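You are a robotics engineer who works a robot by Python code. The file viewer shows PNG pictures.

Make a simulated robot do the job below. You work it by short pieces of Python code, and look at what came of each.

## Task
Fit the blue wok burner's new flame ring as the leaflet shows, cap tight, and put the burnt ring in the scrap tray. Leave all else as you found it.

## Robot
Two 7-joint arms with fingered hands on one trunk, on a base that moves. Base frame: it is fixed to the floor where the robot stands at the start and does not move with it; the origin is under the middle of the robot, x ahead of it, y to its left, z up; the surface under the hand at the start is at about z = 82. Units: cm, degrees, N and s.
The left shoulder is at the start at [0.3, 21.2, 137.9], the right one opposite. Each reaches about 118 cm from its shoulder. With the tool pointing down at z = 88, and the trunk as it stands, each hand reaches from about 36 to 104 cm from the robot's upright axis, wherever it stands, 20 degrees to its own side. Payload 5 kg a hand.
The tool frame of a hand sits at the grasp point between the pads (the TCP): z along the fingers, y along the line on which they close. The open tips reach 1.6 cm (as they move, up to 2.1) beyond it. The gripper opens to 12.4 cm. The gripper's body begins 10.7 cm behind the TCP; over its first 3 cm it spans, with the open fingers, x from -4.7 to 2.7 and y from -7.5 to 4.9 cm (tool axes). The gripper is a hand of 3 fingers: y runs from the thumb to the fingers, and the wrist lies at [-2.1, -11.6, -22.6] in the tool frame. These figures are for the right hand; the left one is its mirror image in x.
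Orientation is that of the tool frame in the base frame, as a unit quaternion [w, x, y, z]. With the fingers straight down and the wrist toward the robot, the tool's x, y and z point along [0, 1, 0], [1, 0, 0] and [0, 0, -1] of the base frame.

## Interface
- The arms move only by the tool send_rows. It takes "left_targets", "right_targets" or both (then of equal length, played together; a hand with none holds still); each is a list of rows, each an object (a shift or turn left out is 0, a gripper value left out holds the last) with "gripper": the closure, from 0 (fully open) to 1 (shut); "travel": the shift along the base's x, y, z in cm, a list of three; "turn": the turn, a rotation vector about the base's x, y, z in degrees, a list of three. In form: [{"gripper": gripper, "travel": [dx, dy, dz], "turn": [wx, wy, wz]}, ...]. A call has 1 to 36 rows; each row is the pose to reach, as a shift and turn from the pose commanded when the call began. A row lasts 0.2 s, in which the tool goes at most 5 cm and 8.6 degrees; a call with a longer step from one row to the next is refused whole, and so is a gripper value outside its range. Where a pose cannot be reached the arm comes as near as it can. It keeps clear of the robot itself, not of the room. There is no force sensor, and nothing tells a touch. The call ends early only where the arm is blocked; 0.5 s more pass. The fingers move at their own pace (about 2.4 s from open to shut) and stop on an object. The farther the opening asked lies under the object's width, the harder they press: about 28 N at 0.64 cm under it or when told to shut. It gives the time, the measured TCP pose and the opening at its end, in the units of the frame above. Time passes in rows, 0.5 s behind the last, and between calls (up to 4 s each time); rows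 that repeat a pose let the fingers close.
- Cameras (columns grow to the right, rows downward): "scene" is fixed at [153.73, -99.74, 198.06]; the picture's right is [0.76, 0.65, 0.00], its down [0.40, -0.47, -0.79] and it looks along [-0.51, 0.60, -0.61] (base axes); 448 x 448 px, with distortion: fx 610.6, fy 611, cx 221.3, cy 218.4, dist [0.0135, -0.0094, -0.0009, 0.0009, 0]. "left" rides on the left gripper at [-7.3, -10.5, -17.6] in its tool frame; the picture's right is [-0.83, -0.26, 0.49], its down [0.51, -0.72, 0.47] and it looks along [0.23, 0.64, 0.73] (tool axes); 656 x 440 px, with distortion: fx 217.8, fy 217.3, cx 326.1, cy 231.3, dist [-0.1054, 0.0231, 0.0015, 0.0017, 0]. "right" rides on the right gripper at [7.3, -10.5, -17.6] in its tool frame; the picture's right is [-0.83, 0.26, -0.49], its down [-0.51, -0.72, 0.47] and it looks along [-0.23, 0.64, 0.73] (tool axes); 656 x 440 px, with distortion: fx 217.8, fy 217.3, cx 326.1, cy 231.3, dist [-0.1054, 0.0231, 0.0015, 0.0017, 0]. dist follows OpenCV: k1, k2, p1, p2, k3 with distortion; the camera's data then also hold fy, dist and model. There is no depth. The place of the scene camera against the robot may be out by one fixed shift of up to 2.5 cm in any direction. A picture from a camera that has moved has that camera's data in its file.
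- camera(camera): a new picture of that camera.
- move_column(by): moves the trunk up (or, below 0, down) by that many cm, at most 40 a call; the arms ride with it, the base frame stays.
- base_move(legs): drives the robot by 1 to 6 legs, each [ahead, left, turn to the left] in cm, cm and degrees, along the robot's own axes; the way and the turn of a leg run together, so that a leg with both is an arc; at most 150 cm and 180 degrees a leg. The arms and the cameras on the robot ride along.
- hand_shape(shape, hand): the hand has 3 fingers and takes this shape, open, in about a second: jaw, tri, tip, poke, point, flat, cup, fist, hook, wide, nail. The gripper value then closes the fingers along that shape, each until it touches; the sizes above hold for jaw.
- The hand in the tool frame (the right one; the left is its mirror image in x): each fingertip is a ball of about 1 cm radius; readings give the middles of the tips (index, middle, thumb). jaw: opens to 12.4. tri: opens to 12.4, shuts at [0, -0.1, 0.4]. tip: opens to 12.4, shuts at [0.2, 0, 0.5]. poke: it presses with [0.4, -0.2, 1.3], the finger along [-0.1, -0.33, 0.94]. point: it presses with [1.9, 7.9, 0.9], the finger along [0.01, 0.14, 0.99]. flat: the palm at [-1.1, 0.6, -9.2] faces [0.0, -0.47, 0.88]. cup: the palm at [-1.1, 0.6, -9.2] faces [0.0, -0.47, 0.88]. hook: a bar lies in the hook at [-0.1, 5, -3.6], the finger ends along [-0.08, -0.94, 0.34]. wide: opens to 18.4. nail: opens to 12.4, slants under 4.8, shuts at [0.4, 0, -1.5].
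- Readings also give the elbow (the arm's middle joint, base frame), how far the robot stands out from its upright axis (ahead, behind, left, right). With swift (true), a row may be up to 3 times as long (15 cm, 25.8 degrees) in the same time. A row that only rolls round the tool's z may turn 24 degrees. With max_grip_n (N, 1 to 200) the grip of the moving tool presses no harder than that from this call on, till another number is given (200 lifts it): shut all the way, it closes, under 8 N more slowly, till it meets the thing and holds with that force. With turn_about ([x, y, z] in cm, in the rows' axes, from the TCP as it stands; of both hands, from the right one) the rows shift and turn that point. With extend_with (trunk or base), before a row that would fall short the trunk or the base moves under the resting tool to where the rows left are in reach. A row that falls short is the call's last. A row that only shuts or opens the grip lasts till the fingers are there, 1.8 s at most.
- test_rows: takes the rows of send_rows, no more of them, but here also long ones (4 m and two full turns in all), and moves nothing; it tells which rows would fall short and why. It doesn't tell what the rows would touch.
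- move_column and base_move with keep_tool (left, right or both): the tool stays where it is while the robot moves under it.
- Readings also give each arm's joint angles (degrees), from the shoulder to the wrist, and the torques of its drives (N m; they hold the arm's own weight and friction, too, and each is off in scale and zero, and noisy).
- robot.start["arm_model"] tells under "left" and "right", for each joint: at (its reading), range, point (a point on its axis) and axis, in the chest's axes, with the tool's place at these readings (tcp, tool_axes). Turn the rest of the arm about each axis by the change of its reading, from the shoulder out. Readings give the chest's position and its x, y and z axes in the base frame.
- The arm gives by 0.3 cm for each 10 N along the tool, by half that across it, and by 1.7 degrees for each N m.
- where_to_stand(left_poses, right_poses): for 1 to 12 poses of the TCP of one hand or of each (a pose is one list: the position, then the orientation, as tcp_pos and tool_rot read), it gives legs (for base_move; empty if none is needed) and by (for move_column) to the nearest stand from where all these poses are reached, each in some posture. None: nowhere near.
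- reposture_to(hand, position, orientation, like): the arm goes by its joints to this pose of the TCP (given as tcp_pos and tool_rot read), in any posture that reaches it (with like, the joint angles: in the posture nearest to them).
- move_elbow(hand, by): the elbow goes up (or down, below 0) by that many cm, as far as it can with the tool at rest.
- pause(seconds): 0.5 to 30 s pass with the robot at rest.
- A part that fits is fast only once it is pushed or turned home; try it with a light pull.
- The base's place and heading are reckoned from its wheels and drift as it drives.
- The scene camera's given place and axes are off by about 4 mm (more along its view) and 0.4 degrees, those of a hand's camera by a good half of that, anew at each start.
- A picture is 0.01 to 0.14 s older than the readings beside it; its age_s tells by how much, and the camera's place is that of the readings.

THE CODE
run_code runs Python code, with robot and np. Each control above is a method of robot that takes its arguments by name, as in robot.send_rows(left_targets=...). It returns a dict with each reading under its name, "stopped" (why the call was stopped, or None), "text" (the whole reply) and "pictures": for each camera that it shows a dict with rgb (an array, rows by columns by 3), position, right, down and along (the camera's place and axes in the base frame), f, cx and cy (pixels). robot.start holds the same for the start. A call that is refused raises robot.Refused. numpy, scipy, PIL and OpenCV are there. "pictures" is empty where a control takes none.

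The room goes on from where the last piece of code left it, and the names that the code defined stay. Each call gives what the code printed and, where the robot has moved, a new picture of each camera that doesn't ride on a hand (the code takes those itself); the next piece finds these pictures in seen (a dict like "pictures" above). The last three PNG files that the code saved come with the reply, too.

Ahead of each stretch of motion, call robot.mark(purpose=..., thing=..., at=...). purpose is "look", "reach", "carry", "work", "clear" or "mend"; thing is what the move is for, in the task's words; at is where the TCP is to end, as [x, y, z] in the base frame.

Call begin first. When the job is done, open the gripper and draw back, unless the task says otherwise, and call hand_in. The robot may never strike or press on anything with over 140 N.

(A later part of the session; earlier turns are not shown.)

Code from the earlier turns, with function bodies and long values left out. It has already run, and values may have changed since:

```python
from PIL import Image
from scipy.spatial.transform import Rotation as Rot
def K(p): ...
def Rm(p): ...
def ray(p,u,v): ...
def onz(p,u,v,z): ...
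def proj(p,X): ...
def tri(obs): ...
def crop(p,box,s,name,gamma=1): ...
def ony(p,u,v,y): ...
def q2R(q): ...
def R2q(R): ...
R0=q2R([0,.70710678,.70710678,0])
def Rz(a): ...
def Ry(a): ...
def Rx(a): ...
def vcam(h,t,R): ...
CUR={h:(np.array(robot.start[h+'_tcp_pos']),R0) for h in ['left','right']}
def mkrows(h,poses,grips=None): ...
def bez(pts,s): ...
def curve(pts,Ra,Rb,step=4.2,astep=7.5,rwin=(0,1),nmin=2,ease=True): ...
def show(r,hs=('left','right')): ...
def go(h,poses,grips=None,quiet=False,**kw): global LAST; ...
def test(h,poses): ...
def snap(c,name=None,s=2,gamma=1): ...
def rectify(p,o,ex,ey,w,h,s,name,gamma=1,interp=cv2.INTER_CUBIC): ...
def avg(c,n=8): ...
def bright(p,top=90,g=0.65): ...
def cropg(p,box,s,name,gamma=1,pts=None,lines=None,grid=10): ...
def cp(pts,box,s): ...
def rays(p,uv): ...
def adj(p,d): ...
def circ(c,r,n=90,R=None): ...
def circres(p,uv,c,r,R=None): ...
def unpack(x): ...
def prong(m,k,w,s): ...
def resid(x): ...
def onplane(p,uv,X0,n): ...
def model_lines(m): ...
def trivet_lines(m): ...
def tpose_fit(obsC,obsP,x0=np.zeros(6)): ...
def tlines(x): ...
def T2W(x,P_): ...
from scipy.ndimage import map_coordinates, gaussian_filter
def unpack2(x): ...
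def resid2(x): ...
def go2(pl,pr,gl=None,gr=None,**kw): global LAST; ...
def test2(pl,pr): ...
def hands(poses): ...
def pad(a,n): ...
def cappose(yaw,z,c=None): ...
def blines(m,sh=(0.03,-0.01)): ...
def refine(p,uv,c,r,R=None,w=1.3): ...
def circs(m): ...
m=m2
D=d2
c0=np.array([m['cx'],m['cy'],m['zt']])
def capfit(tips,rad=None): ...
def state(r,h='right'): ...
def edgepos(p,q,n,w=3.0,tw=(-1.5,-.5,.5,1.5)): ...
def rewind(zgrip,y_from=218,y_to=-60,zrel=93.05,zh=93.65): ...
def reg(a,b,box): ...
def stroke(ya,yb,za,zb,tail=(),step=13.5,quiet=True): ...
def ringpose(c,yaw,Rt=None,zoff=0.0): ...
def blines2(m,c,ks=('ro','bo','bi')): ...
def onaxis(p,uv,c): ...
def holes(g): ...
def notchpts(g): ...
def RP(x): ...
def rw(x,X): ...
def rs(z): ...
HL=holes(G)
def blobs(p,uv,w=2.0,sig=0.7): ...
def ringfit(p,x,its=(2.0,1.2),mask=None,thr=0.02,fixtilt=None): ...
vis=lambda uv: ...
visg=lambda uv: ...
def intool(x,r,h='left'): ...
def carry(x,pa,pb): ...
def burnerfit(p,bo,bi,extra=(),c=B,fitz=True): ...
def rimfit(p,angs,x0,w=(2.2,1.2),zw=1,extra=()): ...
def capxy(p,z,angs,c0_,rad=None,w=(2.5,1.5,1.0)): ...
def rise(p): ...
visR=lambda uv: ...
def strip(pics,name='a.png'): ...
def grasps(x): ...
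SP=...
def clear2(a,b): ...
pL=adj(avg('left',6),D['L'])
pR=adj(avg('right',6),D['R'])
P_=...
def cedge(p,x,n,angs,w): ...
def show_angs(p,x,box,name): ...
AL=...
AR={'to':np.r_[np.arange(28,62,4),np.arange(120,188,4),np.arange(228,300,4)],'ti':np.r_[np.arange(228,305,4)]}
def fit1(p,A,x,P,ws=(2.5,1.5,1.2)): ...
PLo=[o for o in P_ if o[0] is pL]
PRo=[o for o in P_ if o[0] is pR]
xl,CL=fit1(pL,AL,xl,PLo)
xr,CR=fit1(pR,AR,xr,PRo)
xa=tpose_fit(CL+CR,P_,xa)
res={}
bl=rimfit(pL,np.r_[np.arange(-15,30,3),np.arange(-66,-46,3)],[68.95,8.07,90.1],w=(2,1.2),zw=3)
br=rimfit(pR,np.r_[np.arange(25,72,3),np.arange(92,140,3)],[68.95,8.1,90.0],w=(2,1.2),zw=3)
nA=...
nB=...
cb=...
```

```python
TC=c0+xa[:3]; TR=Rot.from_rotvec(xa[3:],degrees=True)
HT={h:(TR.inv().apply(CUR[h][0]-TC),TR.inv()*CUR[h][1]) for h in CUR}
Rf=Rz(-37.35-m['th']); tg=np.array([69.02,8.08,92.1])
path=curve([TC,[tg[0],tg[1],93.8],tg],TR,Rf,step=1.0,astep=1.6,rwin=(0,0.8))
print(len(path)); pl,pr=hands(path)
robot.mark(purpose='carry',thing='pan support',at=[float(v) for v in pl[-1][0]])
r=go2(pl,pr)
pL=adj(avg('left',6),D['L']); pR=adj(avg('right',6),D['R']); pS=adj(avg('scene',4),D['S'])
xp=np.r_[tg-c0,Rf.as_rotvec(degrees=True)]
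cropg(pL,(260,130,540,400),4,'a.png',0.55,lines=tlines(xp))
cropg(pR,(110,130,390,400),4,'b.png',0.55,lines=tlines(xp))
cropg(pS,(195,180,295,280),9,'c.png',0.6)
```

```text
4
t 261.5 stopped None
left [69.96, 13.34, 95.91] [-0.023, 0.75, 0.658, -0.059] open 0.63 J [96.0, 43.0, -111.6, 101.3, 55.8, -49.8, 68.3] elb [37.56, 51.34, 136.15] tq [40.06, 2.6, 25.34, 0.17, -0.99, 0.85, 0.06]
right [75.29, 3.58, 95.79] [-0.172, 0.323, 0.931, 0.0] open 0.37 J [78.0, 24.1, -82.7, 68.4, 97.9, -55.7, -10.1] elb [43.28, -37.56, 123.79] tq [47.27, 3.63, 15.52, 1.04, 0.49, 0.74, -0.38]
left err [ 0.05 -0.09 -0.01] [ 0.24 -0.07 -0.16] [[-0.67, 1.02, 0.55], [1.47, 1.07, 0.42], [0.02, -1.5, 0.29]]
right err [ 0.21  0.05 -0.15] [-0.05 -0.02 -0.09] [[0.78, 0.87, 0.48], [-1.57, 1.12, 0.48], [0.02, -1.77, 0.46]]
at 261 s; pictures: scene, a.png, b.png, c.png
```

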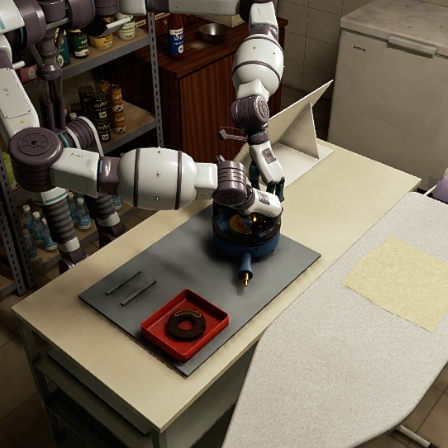

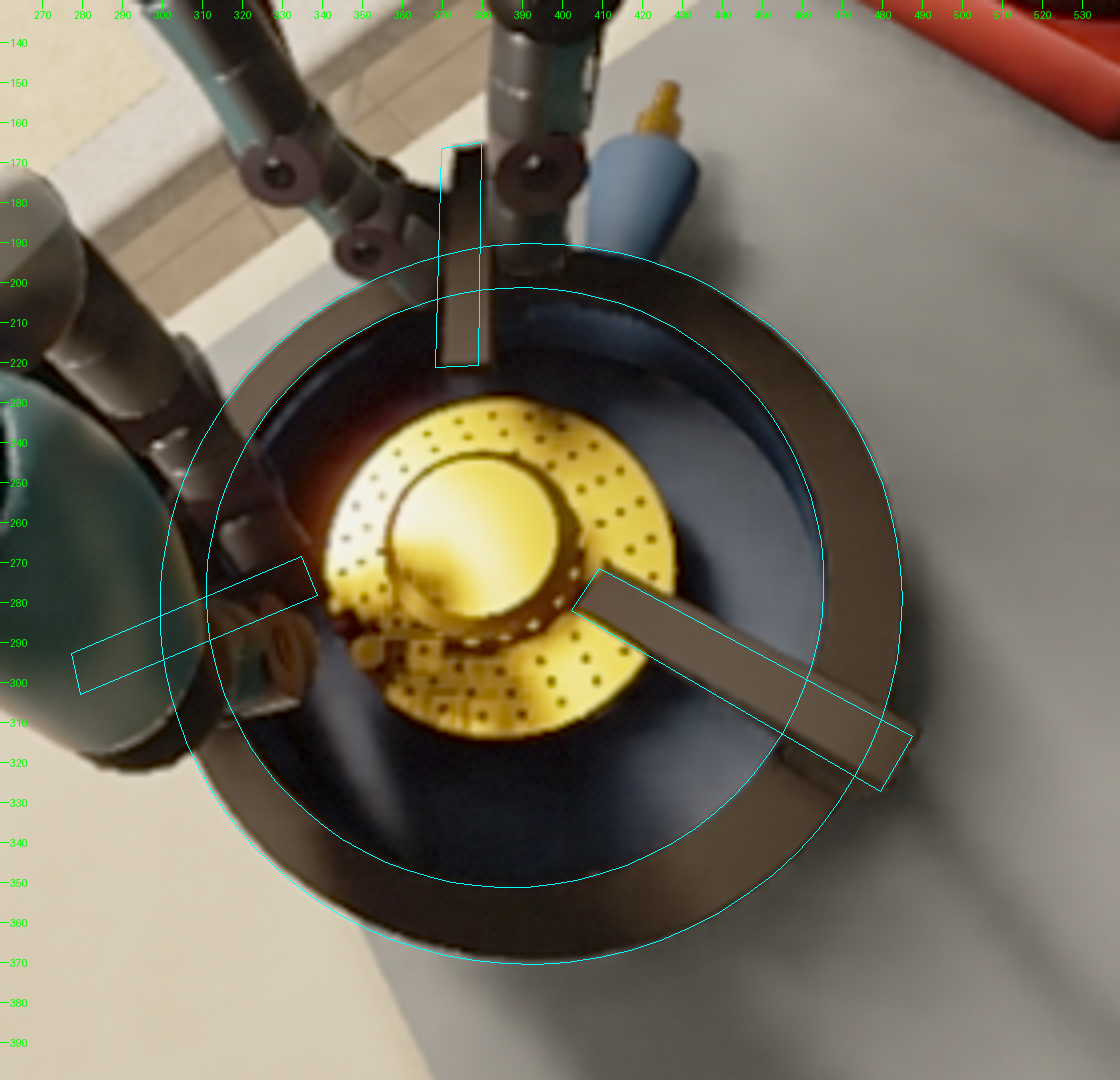

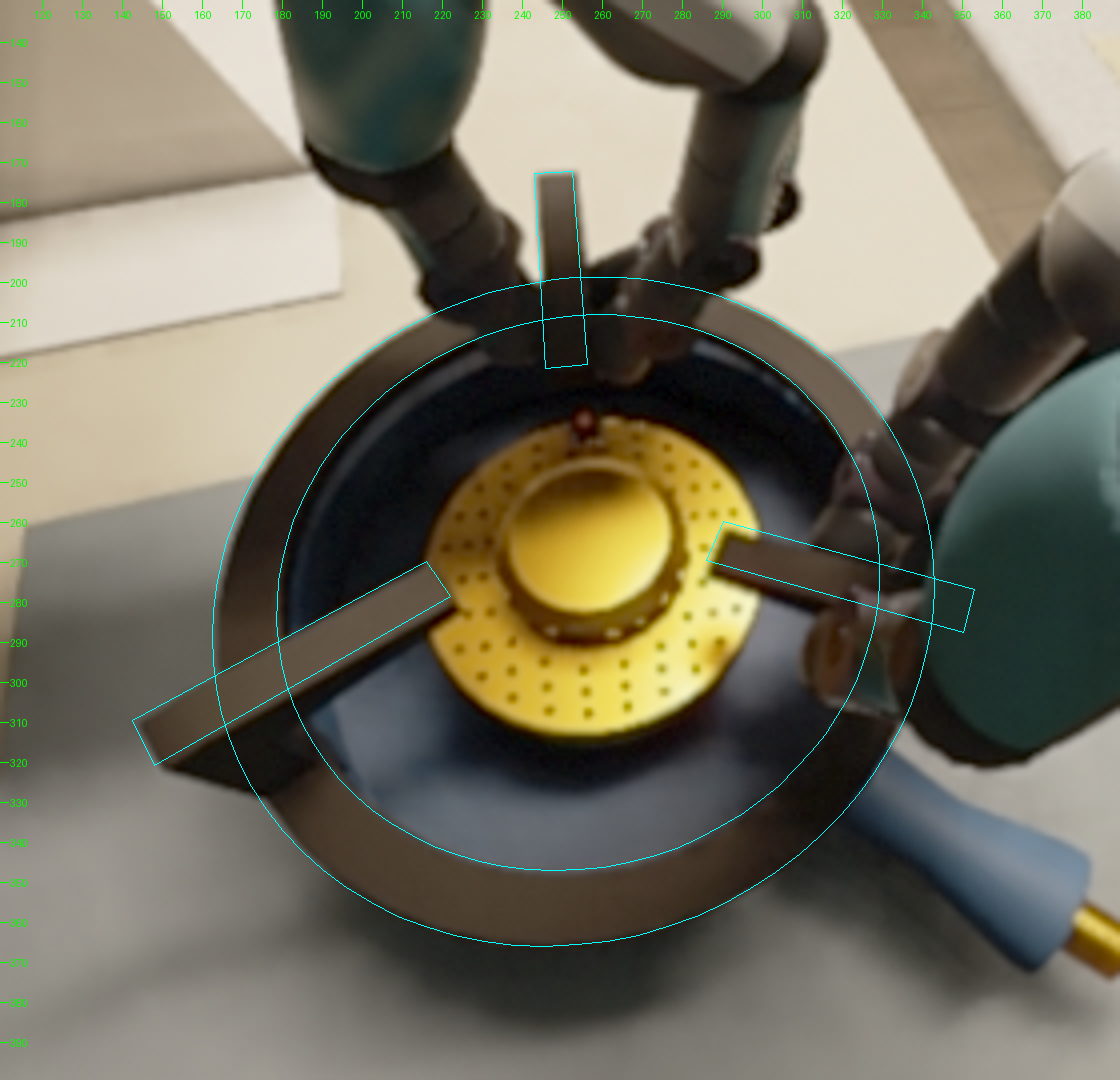

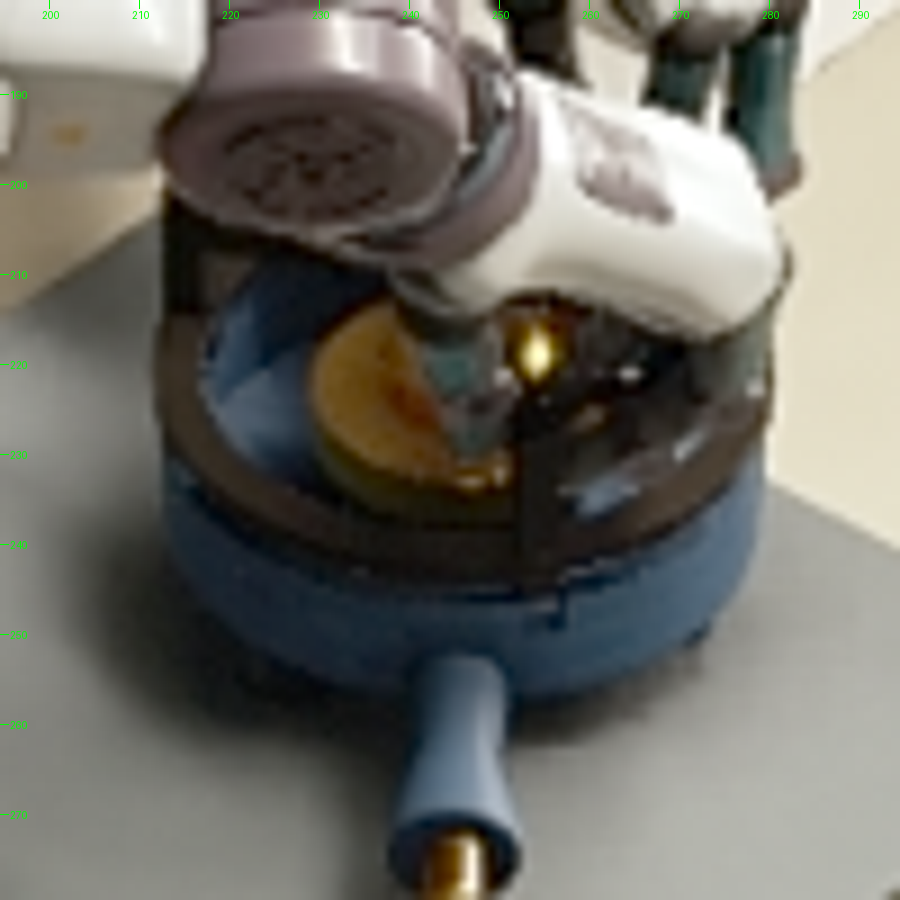

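```python
def pedge(p,x,k,s,fr,w=2.0):
    # edge points along the top edge of prong k, side s
    A=T2W(x,prong(m,k,'i',s));B=T2W(x,prong(m,k,'o',s)); uv=proj(p,np.array([A+(B-A)*f for f in fr])); t=uv[-1]-uv[0]; t/=np.linalg.norm(t); n=np.array([-t[1],t[0]]); img=p['f32']; out=[]
    ss=np.arange(-w-.5,w+.51,.1)
    for q in uv:
        pr=0
        for kk in(-1.5,-.5,.5,1.5):
            Q=q+ss[:,None]*n+kk*t
            pr=pr+np.stack([map_coordinates(img[...,ch],[Q[:,1],Q[:,0]],order=3,mode='nearest',prefilter=False) for ch in range(3)],1)
        g=np.linalg.norm(pr[10:]-pr[:-10],axis=1); out.append(ss[np.argmax(g)+5])
    return np.round(out,1)
def ringsearch(p,x0):
    best=None
    for dx in(-.2,0,.2):
      for dy in(-.2,0,.2):
        x_=np.array(x0,float)+[dx,dy,0,0,0,0]; q,sc=blobs(p,proj(p,rw(x_,HL)),1.5); s_=np.sum(np.clip(sc,0,None))
        if best is None or s_>best[0]: best=(s_,x_)
    return ringfit(p,best[1],its=(2,1.2,1.0),fixtilt=np.array([0,0,0.5]))
rl=ringsearch(pL,[68.9,8.1,91.15,0,0,81.7]); rr=ringsearch(pR,[68.9,8.1,91.1,0,0,81.7])
cropg(pL,(355,150,505,345),6,'a.png',0.55); cropg(pR,(130,160,310,335),6,'b.png',0.55)
```

```text
ring [69.05  7.96 91.08 -0.14 -0.1  81.68] sd [0.01 0.   0.03 0.24 0.24 0.06] n 52 med 0.09548195678880234
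ring [69.07  8.1  90.94 -0.29 -0.23 81.95] sd [0.   0.01 0.03 0.23 0.22 0.07] n 52 med 0.09472332385382744
at 261 s; pictures: a.png, b.png
```

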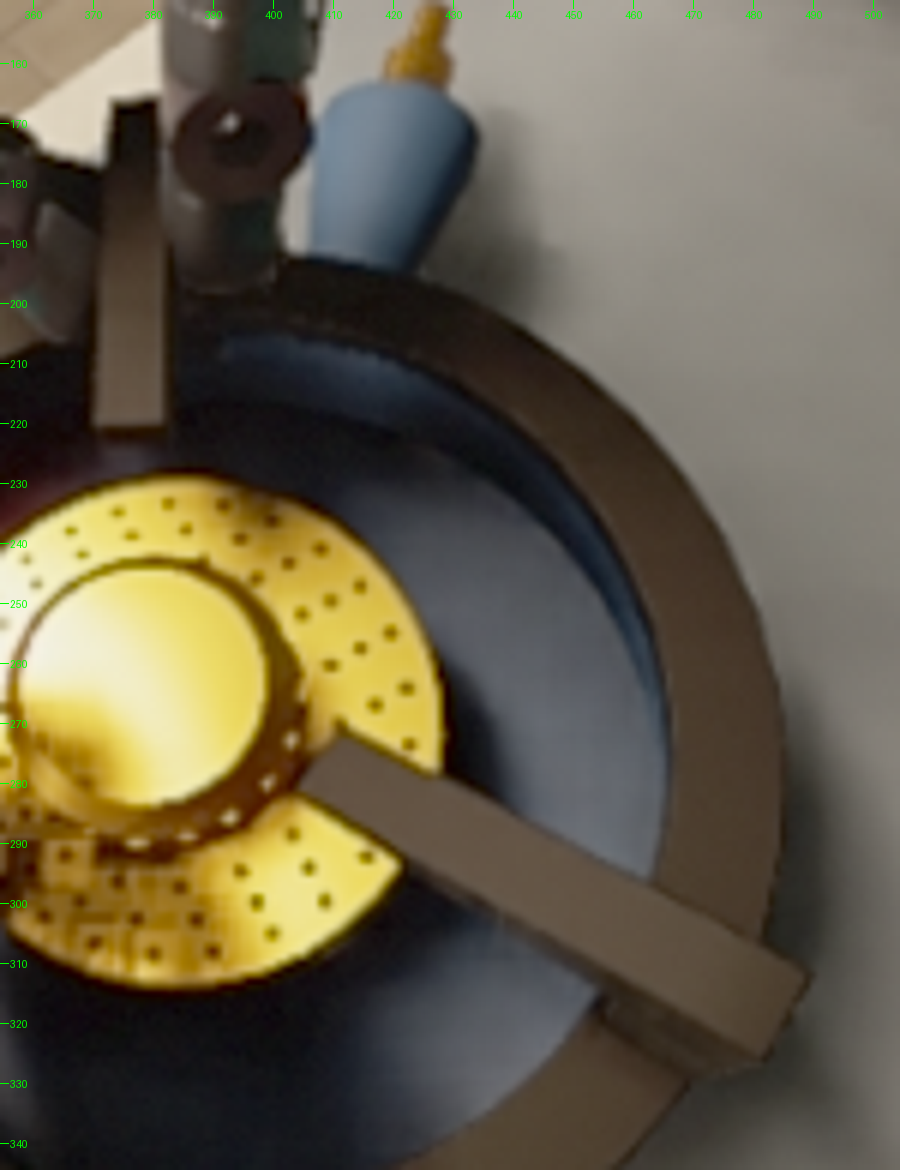

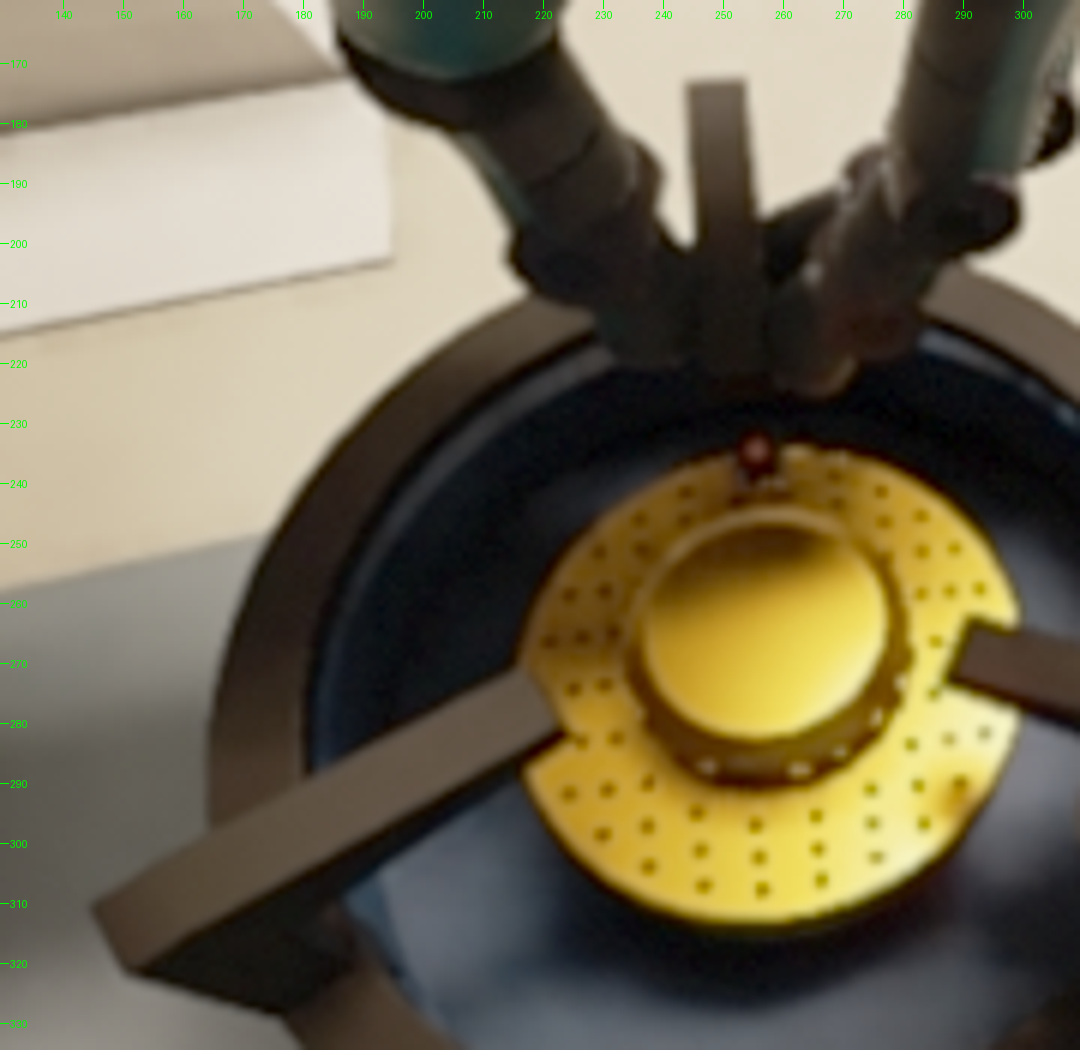

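```python
oL=(355,150);oR=(130,160)
PLo=[(pL,a,cp([q],oL,6)) for a,q in(((2,'i',1),(339,735)),((2,'i',-1),(298,790)),((2,'o',1),(812,975)),((2,'o',-1),(762,1058)),((0,'o',1),(110,101)),((0,'o',-1),(161,96)),((0,'i',1),(95,427)),((0,'i',-1),(163,425)))]
PRo=[(pR,a,cp([q],oR,6)) for a,q in(((1,'o',1),(686,81)),((1,'o',-1),(745,77)),((2,'i',-1),(527,660)),((2,'i',1),(561,712)),((2,'o',-1),(90,905)),((2,'o',1),(127,972)),((0,'i',1),(971,619)),((0,'i',-1),(949,673)))]
AL2={'to':AL['to'],'ti':np.r_[np.arange(165,195,5),np.arange(225,250,5)]}
xl,CL=fit1(pL,AL2,xp,PLo); xr,CR=fit1(pR,AR,xp,PRo)
print('L',c0+xl[:3],'rel',c0+xl[:3]-rl[:3],m['th']+xl[5]-rl[5]); print('R',c0+xr[:3],'rel',c0+xr[:3]-rr[:3],m['th']+xr[5]-rr[5])
print('want rel',np.array([69.02-68.91,8.08-8.09]),-37.35-81.72)
```

```text
pose [ 0.24 -0.84  1.24  1.19 -0.23 -7.12] rms 0.4285647073436321
pose [ 0.24 -0.84  1.24  1.18 -0.24 -7.12] rms 0.4286915340513395
pose [ 0.24 -0.84  1.24  1.19 -0.22 -7.13] rms 0.4031611481619495
pose [ 0.29 -0.73  1.17  1.14  0.06 -7.57] rms 0.5206634115070117
pose [ 0.29 -0.74  1.16  1.1   0.09 -7.57] rms 0.4288712694927618
pose [ 0.29 -0.74  1.16  1.09  0.11 -7.56] rms 0.42830141838046754
L [69.04  7.97 92.01] rel [-0.02  0.    0.92] -119.08251738085943
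R [69.09  8.07 91.93] rel [ 0.02 -0.03  0.98] -119.77226162503557
want rel [ 0.11 -0.01] -119.07
at 261 s; pictures: none, as the robot has not moved
```

```python
TC=np.array([69.02-0.09,8.08-0.01,92.0]); TR=Rot.from_rotvec([1.15,-0.05,-7.38],degrees=True)
HT={h:(TR.inv().apply(CUR[h][0]-TC),TR.inv()*CUR[h][1]) for h in CUR}
Rf=Rz(-37.4-m['th'])
path=[(np.array([69.02,8.08,z]),Rf) for z in (91.75,91.4,91.05,90.8,90.68)]
pl,pr=hands(path)
robot.mark(purpose='carry',thing='pan support',at=[float(v) for v in pl[-1][0]])
r=go2(pl,pr)
pL=adj(avg('left',6),D['L']); pR=adj(avg('right',6),D['R']); pS=adj(avg('scene',6),D['S'])
xp=np.r_[np.array([69.05,8.05,90.77])-c0,Rf.as_rotvec(degrees=True)]
rl=ringsearch(pL,[69.0,8.05,91.1,0,0,81.7]); rr=ringsearch(pR,[69,8.1,91.0,0,0,81.7])
cropg(pL,(355,150,505,345),6,'a.png',0.55); cropg(pR,(130,160,310,335),6,'b.png',0.55)
cropg(pS,(195,180,295,280),9,'c.png',0.6)
```

```text
t 262.7 stopped None
left [70.06, 13.29, 94.51] [-0.012, 0.748, 0.66, -0.067] open 0.63 J [94.2, 43.2, -111.3, 100.5, 54.7, -48.1, 69.1] elb [37.37, 51.76, 135.13] tq [39.33, 2.9, 24.63, 1.43, -1.05, 0.89, 0.13]
right [75.3, 3.83, 94.76] [-0.171, 0.32, 0.932, -0.009] open 0.39 J [78.1, 22.9, -84.0, 66.6, 98.4, -55.7, -11.1] elb [43.55, -36.18, 124.2] tq [45.55, 1.6, 14.71, 0.78, 0.53, 0.81, -0.37]
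left err [ 0.08 -0.24  0.02] [-0.14 -0.33  0.02] [[-0.67, 1.02, 0.55], [1.47, 1.07, 0.42], [0.02, -1.5, 0.29]]
right err [0.1  0.19 0.06] [0.16 0.06 0.2 ] [[0.78, 0.87, 0.48], [-1.57, 1.12, 0.48], [0.02, -1.77, 0.46]]
ring [69.13  8.14 90.99  0.1  -0.41 81.7 ] sd [0.01 0.   0.03 0.25 0.25 0.07] n 54 med 0.09679943197926379
ring [69.03  8.08 91.03  0.03 -0.28 81.8 ] sd [0.   0.01 0.04 0.26 0.26 0.07] n 54 med 0.10526147720941026
at 263 s; pictures: scene, a.png, b.png, c.png
```

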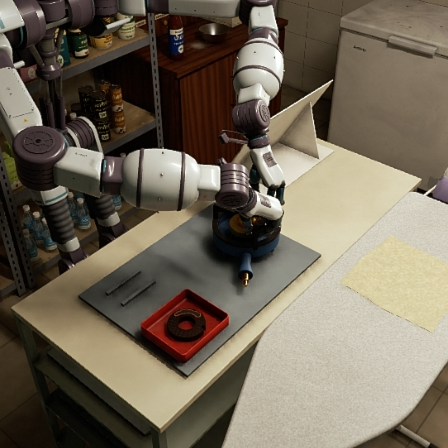

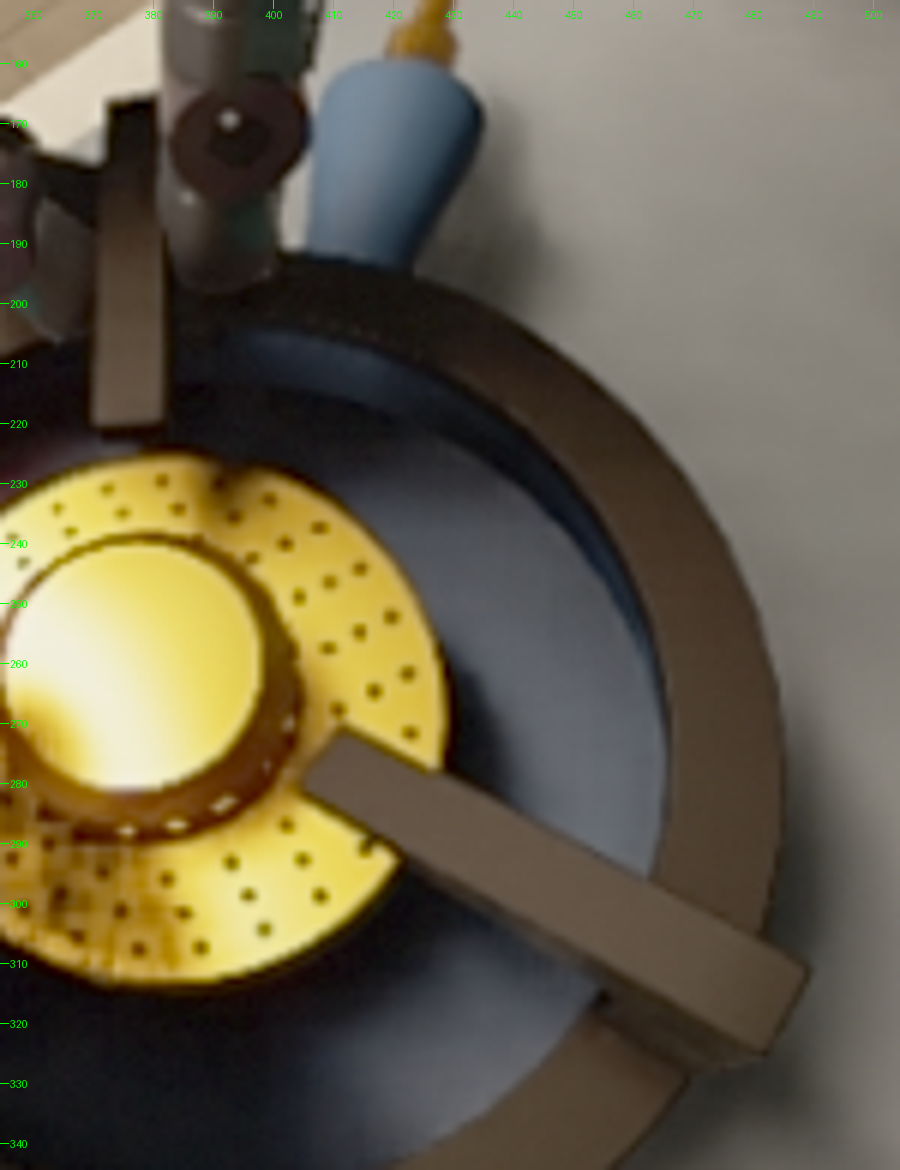

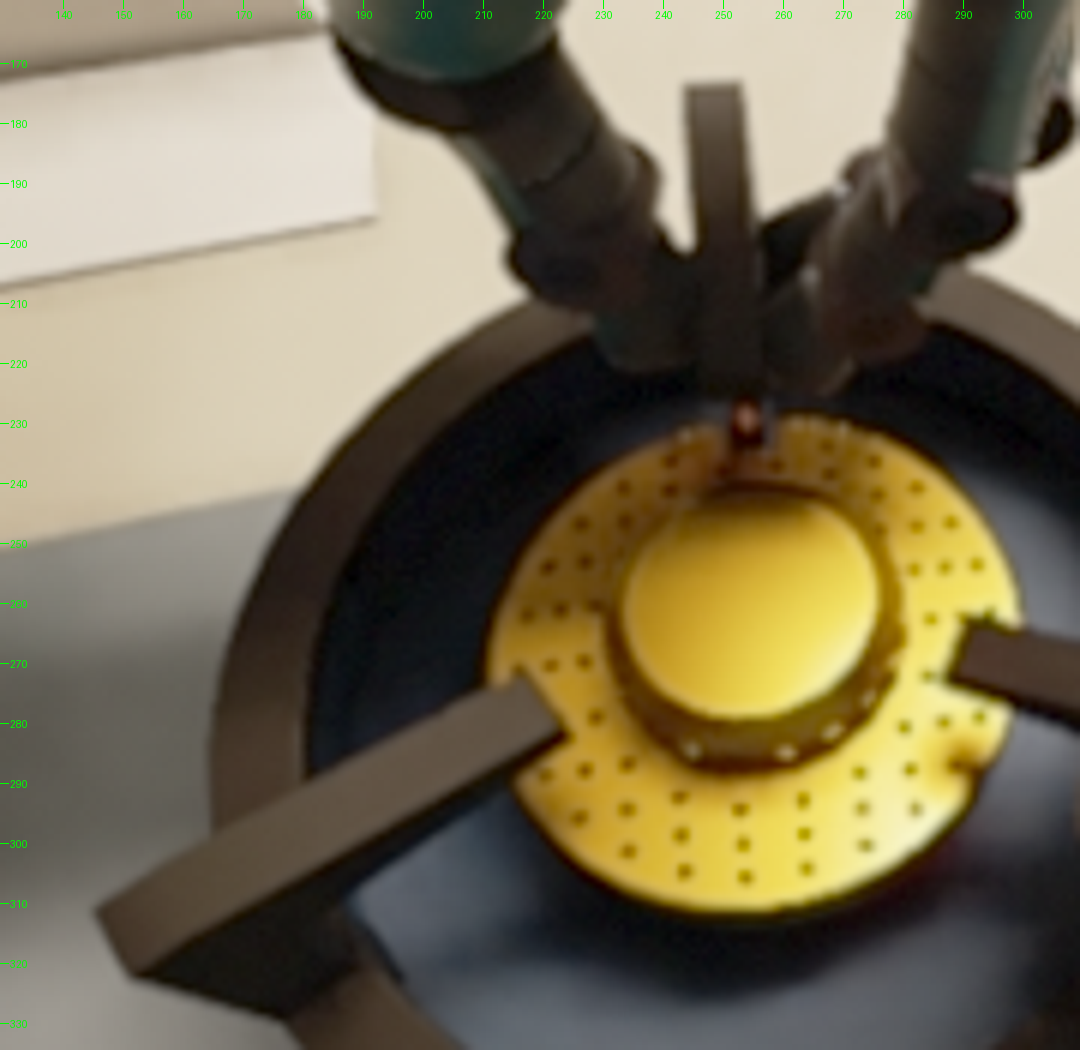

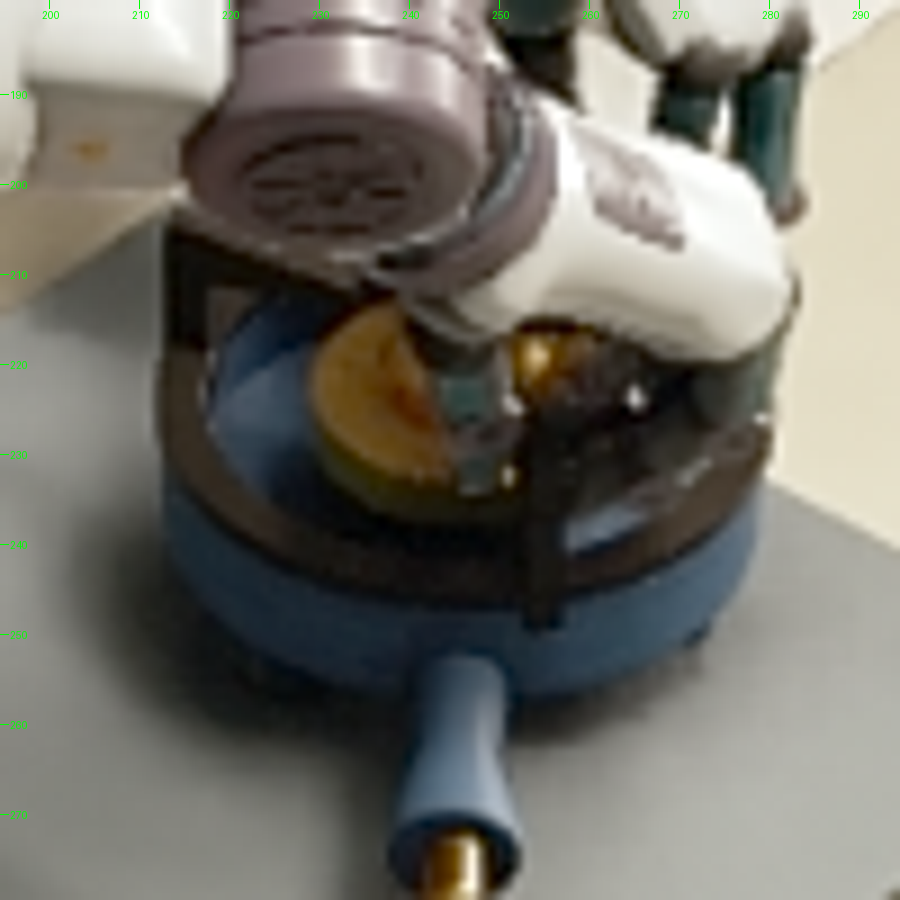

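```python
PLo=[(pL,a,cp([q],oL,6)) for a,q in(((2,'i',1),(342,729)),((2,'i',-1),(300,786)),((2,'o',1),(813,970)),((2,'o',-1),(764,1054)),((0,'o',1),(106,102)),((0,'o',-1),(158,96)),((0,'i',1),(93,425)),((0,'i',-1),(162,423)))]
PRo=[(pR,a,cp([q],oR,6)) for a,q in(((1,'o',1),(683,86)),((1,'o',-1),(742,82)),((2,'i',-1),(529,673)),((2,'i',1),(563,718)),((2,'o',-1),(93,909)),((2,'o',1),(130,975)),((0,'i',1),(971,620)),((0,'i',-1),(949,674)))]
xl,CL=fit1(pL,AL2,xp,PLo); xr,CR=fit1(pR,AR,xp,PRo)
print('L',c0+xl[:3],'rel',c0+xl[:3]-rl[:3],m['th']+xl[5]-rl[5]); print('R',c0+xr[:3],'rel',c0+xr[:3]-rr[:3],m['th']+xr[5]-rr[5])
print(robot.start['left_tcp_pos'],robot.start['left_tool_rot'],robot.start['right_tcp_pos'],robot.start['right_tool_rot'])
print(SP)
```

```text
pose [ 0.4  -0.71 -0.06 -0.1  -0.3  -6.44] rms 0.7168819993684429
pose [ 0.42 -0.69 -0.08 -0.09 -0.51 -6.36] rms 0.35617630256372534
pose [ 0.43 -0.69 -0.08 -0.08 -0.53 -6.36] rms 0.3496049289674121
pose [ 0.37 -0.78 -0.04  0.06 -0.02 -7.08] rms 0.4635086480851767
pose [ 0.37 -0.78 -0.04 -0.    0.03 -7.05] rms 0.38800657018300805
pose [ 0.37 -0.78 -0.04 -0.    0.04 -7.05] rms 0.38415614767641487
L [69.22  8.12 90.68] rel [ 0.09 -0.02 -0.31] -118.32515808774556
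R [69.17  8.03 90.73] rel [ 0.14 -0.05 -0.3 ] -119.10968706858517
[77.86, 15.26, 103.43] [0.0, 0.707, 0.707, 0.0] [63.83, -31.37, 99.92] [0.0, 0.707, 0.707, 0.0]
[[  0.    0.   -1.    2.5]
 [ -0.3   3.   -4.    2.8]
 [ -0.3   3.   -9.    3.2]
 [  0.   -4.   -6.    2.5]
 [ -1.   -2.  -12.    4. ]
 [ -1.5  -6.  -17.    4. ]
 [ -2.1 -11.6 -22.6   6. ]
 [  7.3 -10.5 -17.6   2.5]]
at 263 s; pictures: none, as the robot has not moved
```

```python
tl,Rl=CUR['left']; tr_,Rr=CUR['right']
el=np.array([63,18,112.]); er=np.array([65,-20,110.])
pl=[(tl,Rl),(tl+[0,0,1.2],Rl),(tl+[0,0,3.4],Rl)]; pr=[(tr_,Rr),(tr_+[0,0,1.2],Rr),(tr_+[0,0,3.4],Rr)]
a=curve([tl+[0,0,3.4],tl+[0,0,12],el],Rl,R0,step=2.3,astep=5,rwin=(0.15,1)); b=curve([tr_+[0,0,3.4],tr_+[0,-1,13],er],Rr,Rz(15)*R0,step=3.6,astep=6,rwin=(0.15,1))
n=max(len(a),len(b)); print(len(a),len(b)); pl+=pad(a,n); pr+=pad(b,n)
g=[0.72,0.72,0.72]+[0.72,0.65]+list(np.linspace(0.55,0,n-2))
print('clear',[round(clear2(x_,y_),1) for x_,y_ in zip(pl,pr)]); test2(pl,pr)
```

```text
9 10
clear [np.float64(4.1), np.float64(4.1), np.float64(4.1), np.float64(4.4), np.float64(6.0), np.float64(8.6), np.float64(11.6), np.float64(13.0), np.float64(14.8), np.float64(16.8), np.float64(18.9), np.float64(20.7), np.float64(21.4)]
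every row is in reach
left fingertips at the last pose, as now bent (base frame): [[64.1, 17.2, 111.5], [64.1, 19.4, 111.6], [61.5, 17.9, 111.7]]
right fingertips at the last pose, as now bent (base frame): [[65.8, -19.0, 109.5], [66.6, -21.1, 109.5], [63.5, -20.4, 109.6]]
at 263 s; pictures: scene
```

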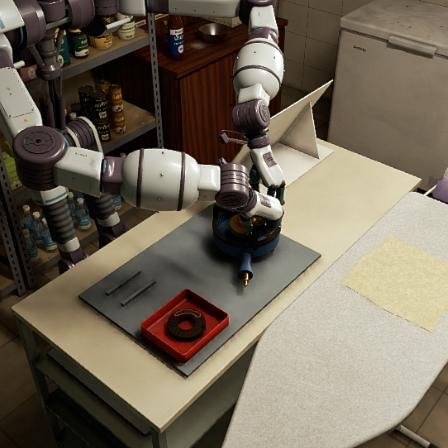

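```python
robot.mark(purpose='clear',thing='pan support',at=[float(v) for v in el])
r=go2(pl,pr,g,g)
pL=adj(avg('left',6),D['L']); pR=adj(avg('right',6),D['R']); pS=adj(avg('scene',8),D['S'])
def around(p,P,hw,s,name,gamma=0.6,**k):
    u,v=proj(p,np.array(P,float))[0]; return cropg(p,(int(u-hw),int(v-hw),int(u+hw),int(v+hw)),s,name,gamma,**k)
around(pL,[69.1,8.1,91],80,6,'a.png'); cropg(pR,(0,0,656,440),2,'b.png',0.7,grid=0)
cropg(pS,(195,180,295,290),9,'c.png',0.6)
```

```text
t 266.9 stopped None
left [63.21, 17.78, 111.84] [0.001, 0.706, 0.708, 0.0] open 9.91 J [109.0, 54.4, -108.9, 121.7, 54.5, -66.6, 77.5] elb [30.37, 58.27, 143.04] tq [31.0, -4.79, 21.96, 0.31, -1.17, 0.9, -0.18]
right [65.47, -19.98, 110.05] [0.0, 0.606, 0.795, 0.002] open 10.16 J [90.0, 59.1, -88.4, 116.3, 57.6, -61.2, 49.6] elb [27.9, -60.3, 134.37] tq [32.33, 2.63, 16.04, -1.05, -0.61, 0.83, -0.32]
left err [ 0.21 -0.22 -0.16] [-0.08 -0.08  0.16] [[-0.76, 5.93, 0.46], [1.55, 5.72, 0.58], [-0.07, -5.86, 0.35]]
right err [0.47 0.02 0.05] [ 0.18 -0.14  0.37] [[0.87, 6.1, 0.48], [-1.59, 5.96, 0.49], [-0.02, -6.23, 0.43]]
at 272 s; pictures: scene, a.png, b.png, c.png
```

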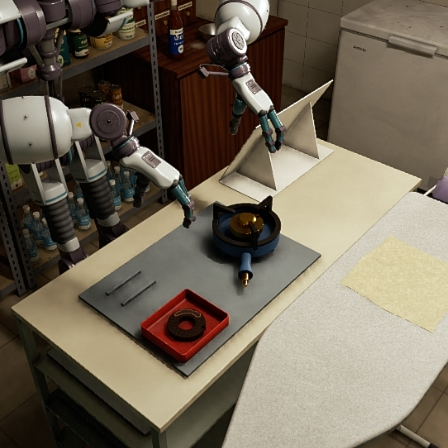

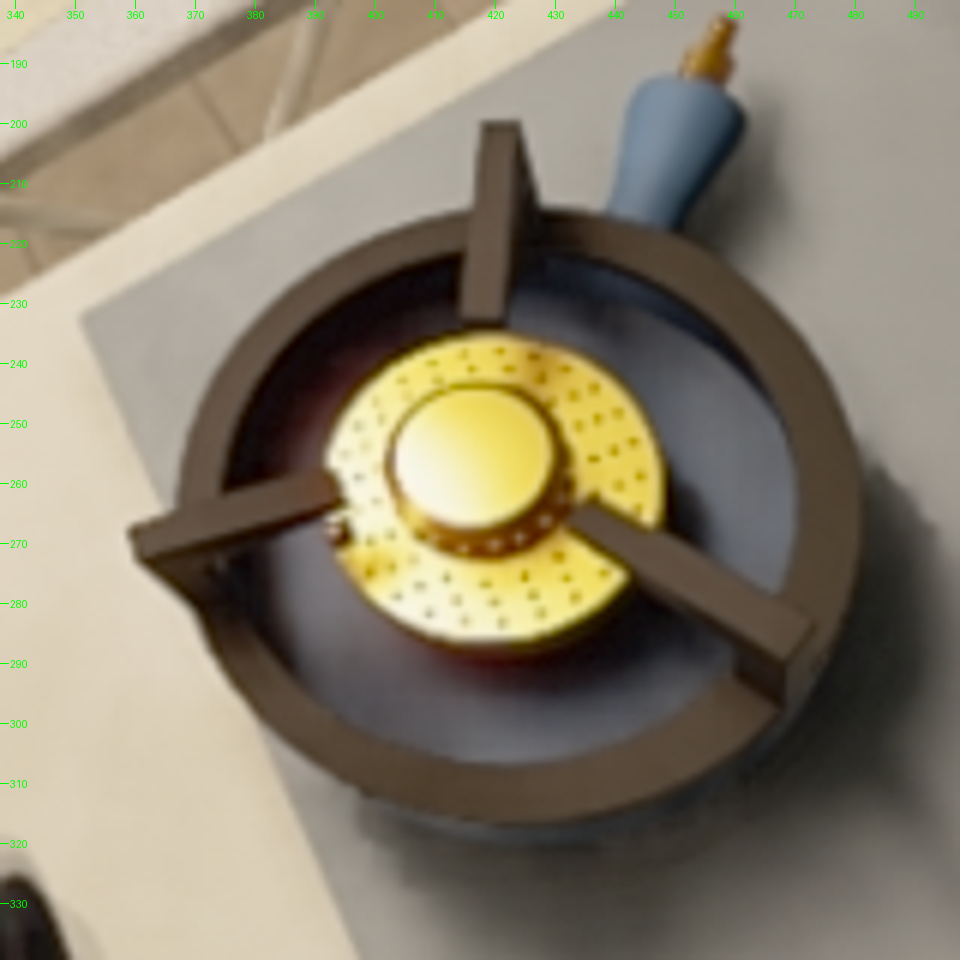

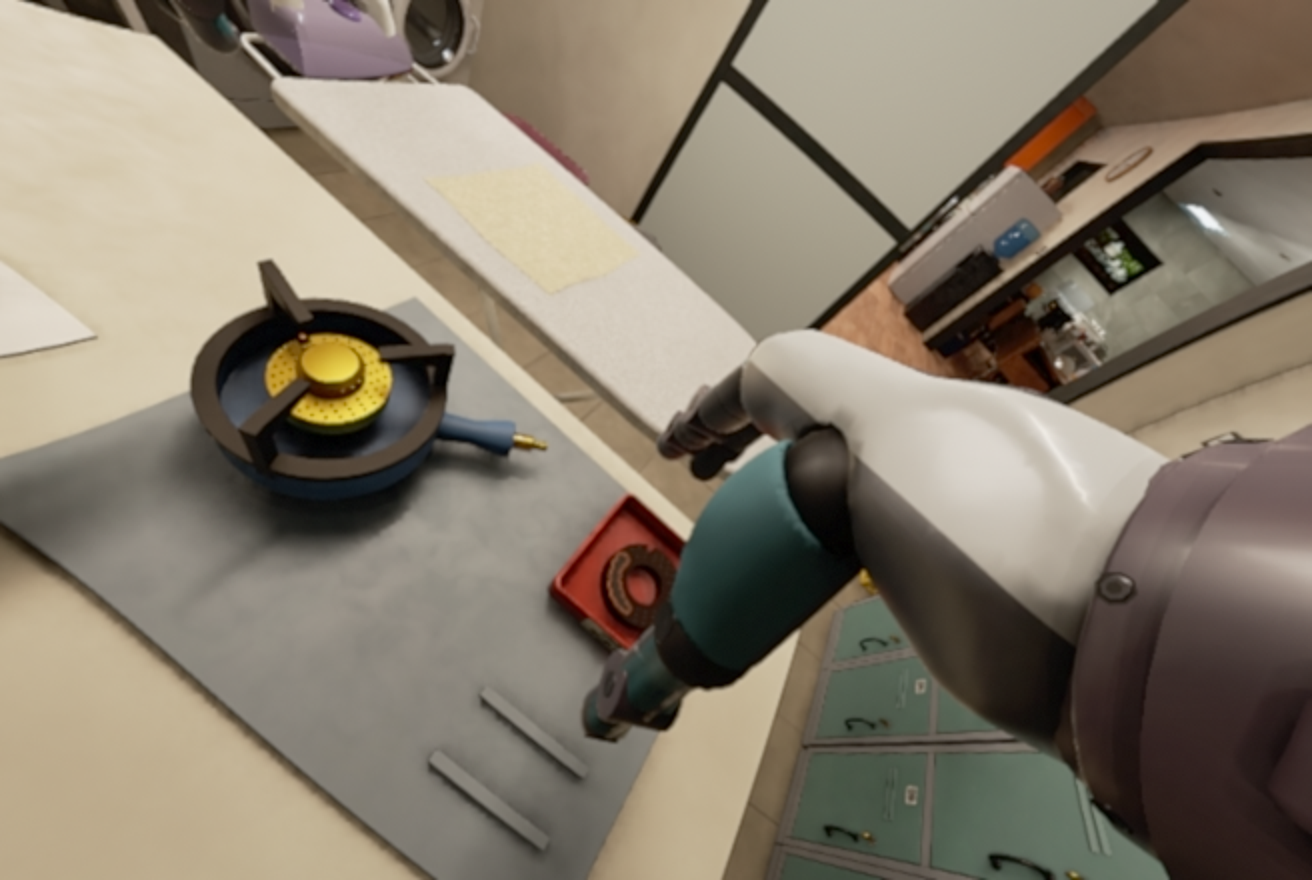

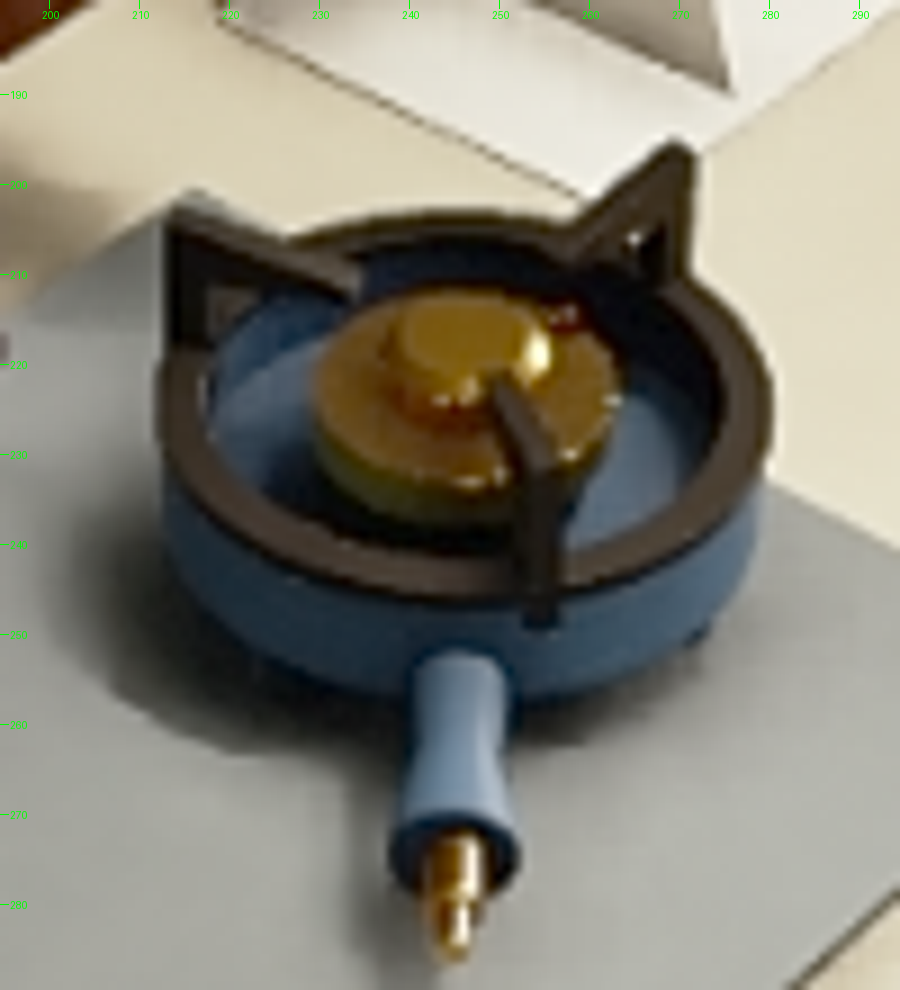

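```python
xf=np.r_[np.array([69.15,8.07,90.74])-c0,0,0,-7.0]
around(pR,[69.1,8.1,91],85,6,'a.png',lines=tlines(xf))
s0=robot.start['pictures']['scene']['rgb']; s1=pS['rgb']
im=Image.fromarray(np.hstack([s0[70:400,50:350],s1[70:400,50:350]])); im.resize((im.width*3,im.height*3),Image.BICUBIC).save('b.png')
around(pL,[69.1,8.1,91],80,6,'c.png',lines=tlines(xf))
```

```text
at 272 s; pictures: a.png, b.png, c.png
```

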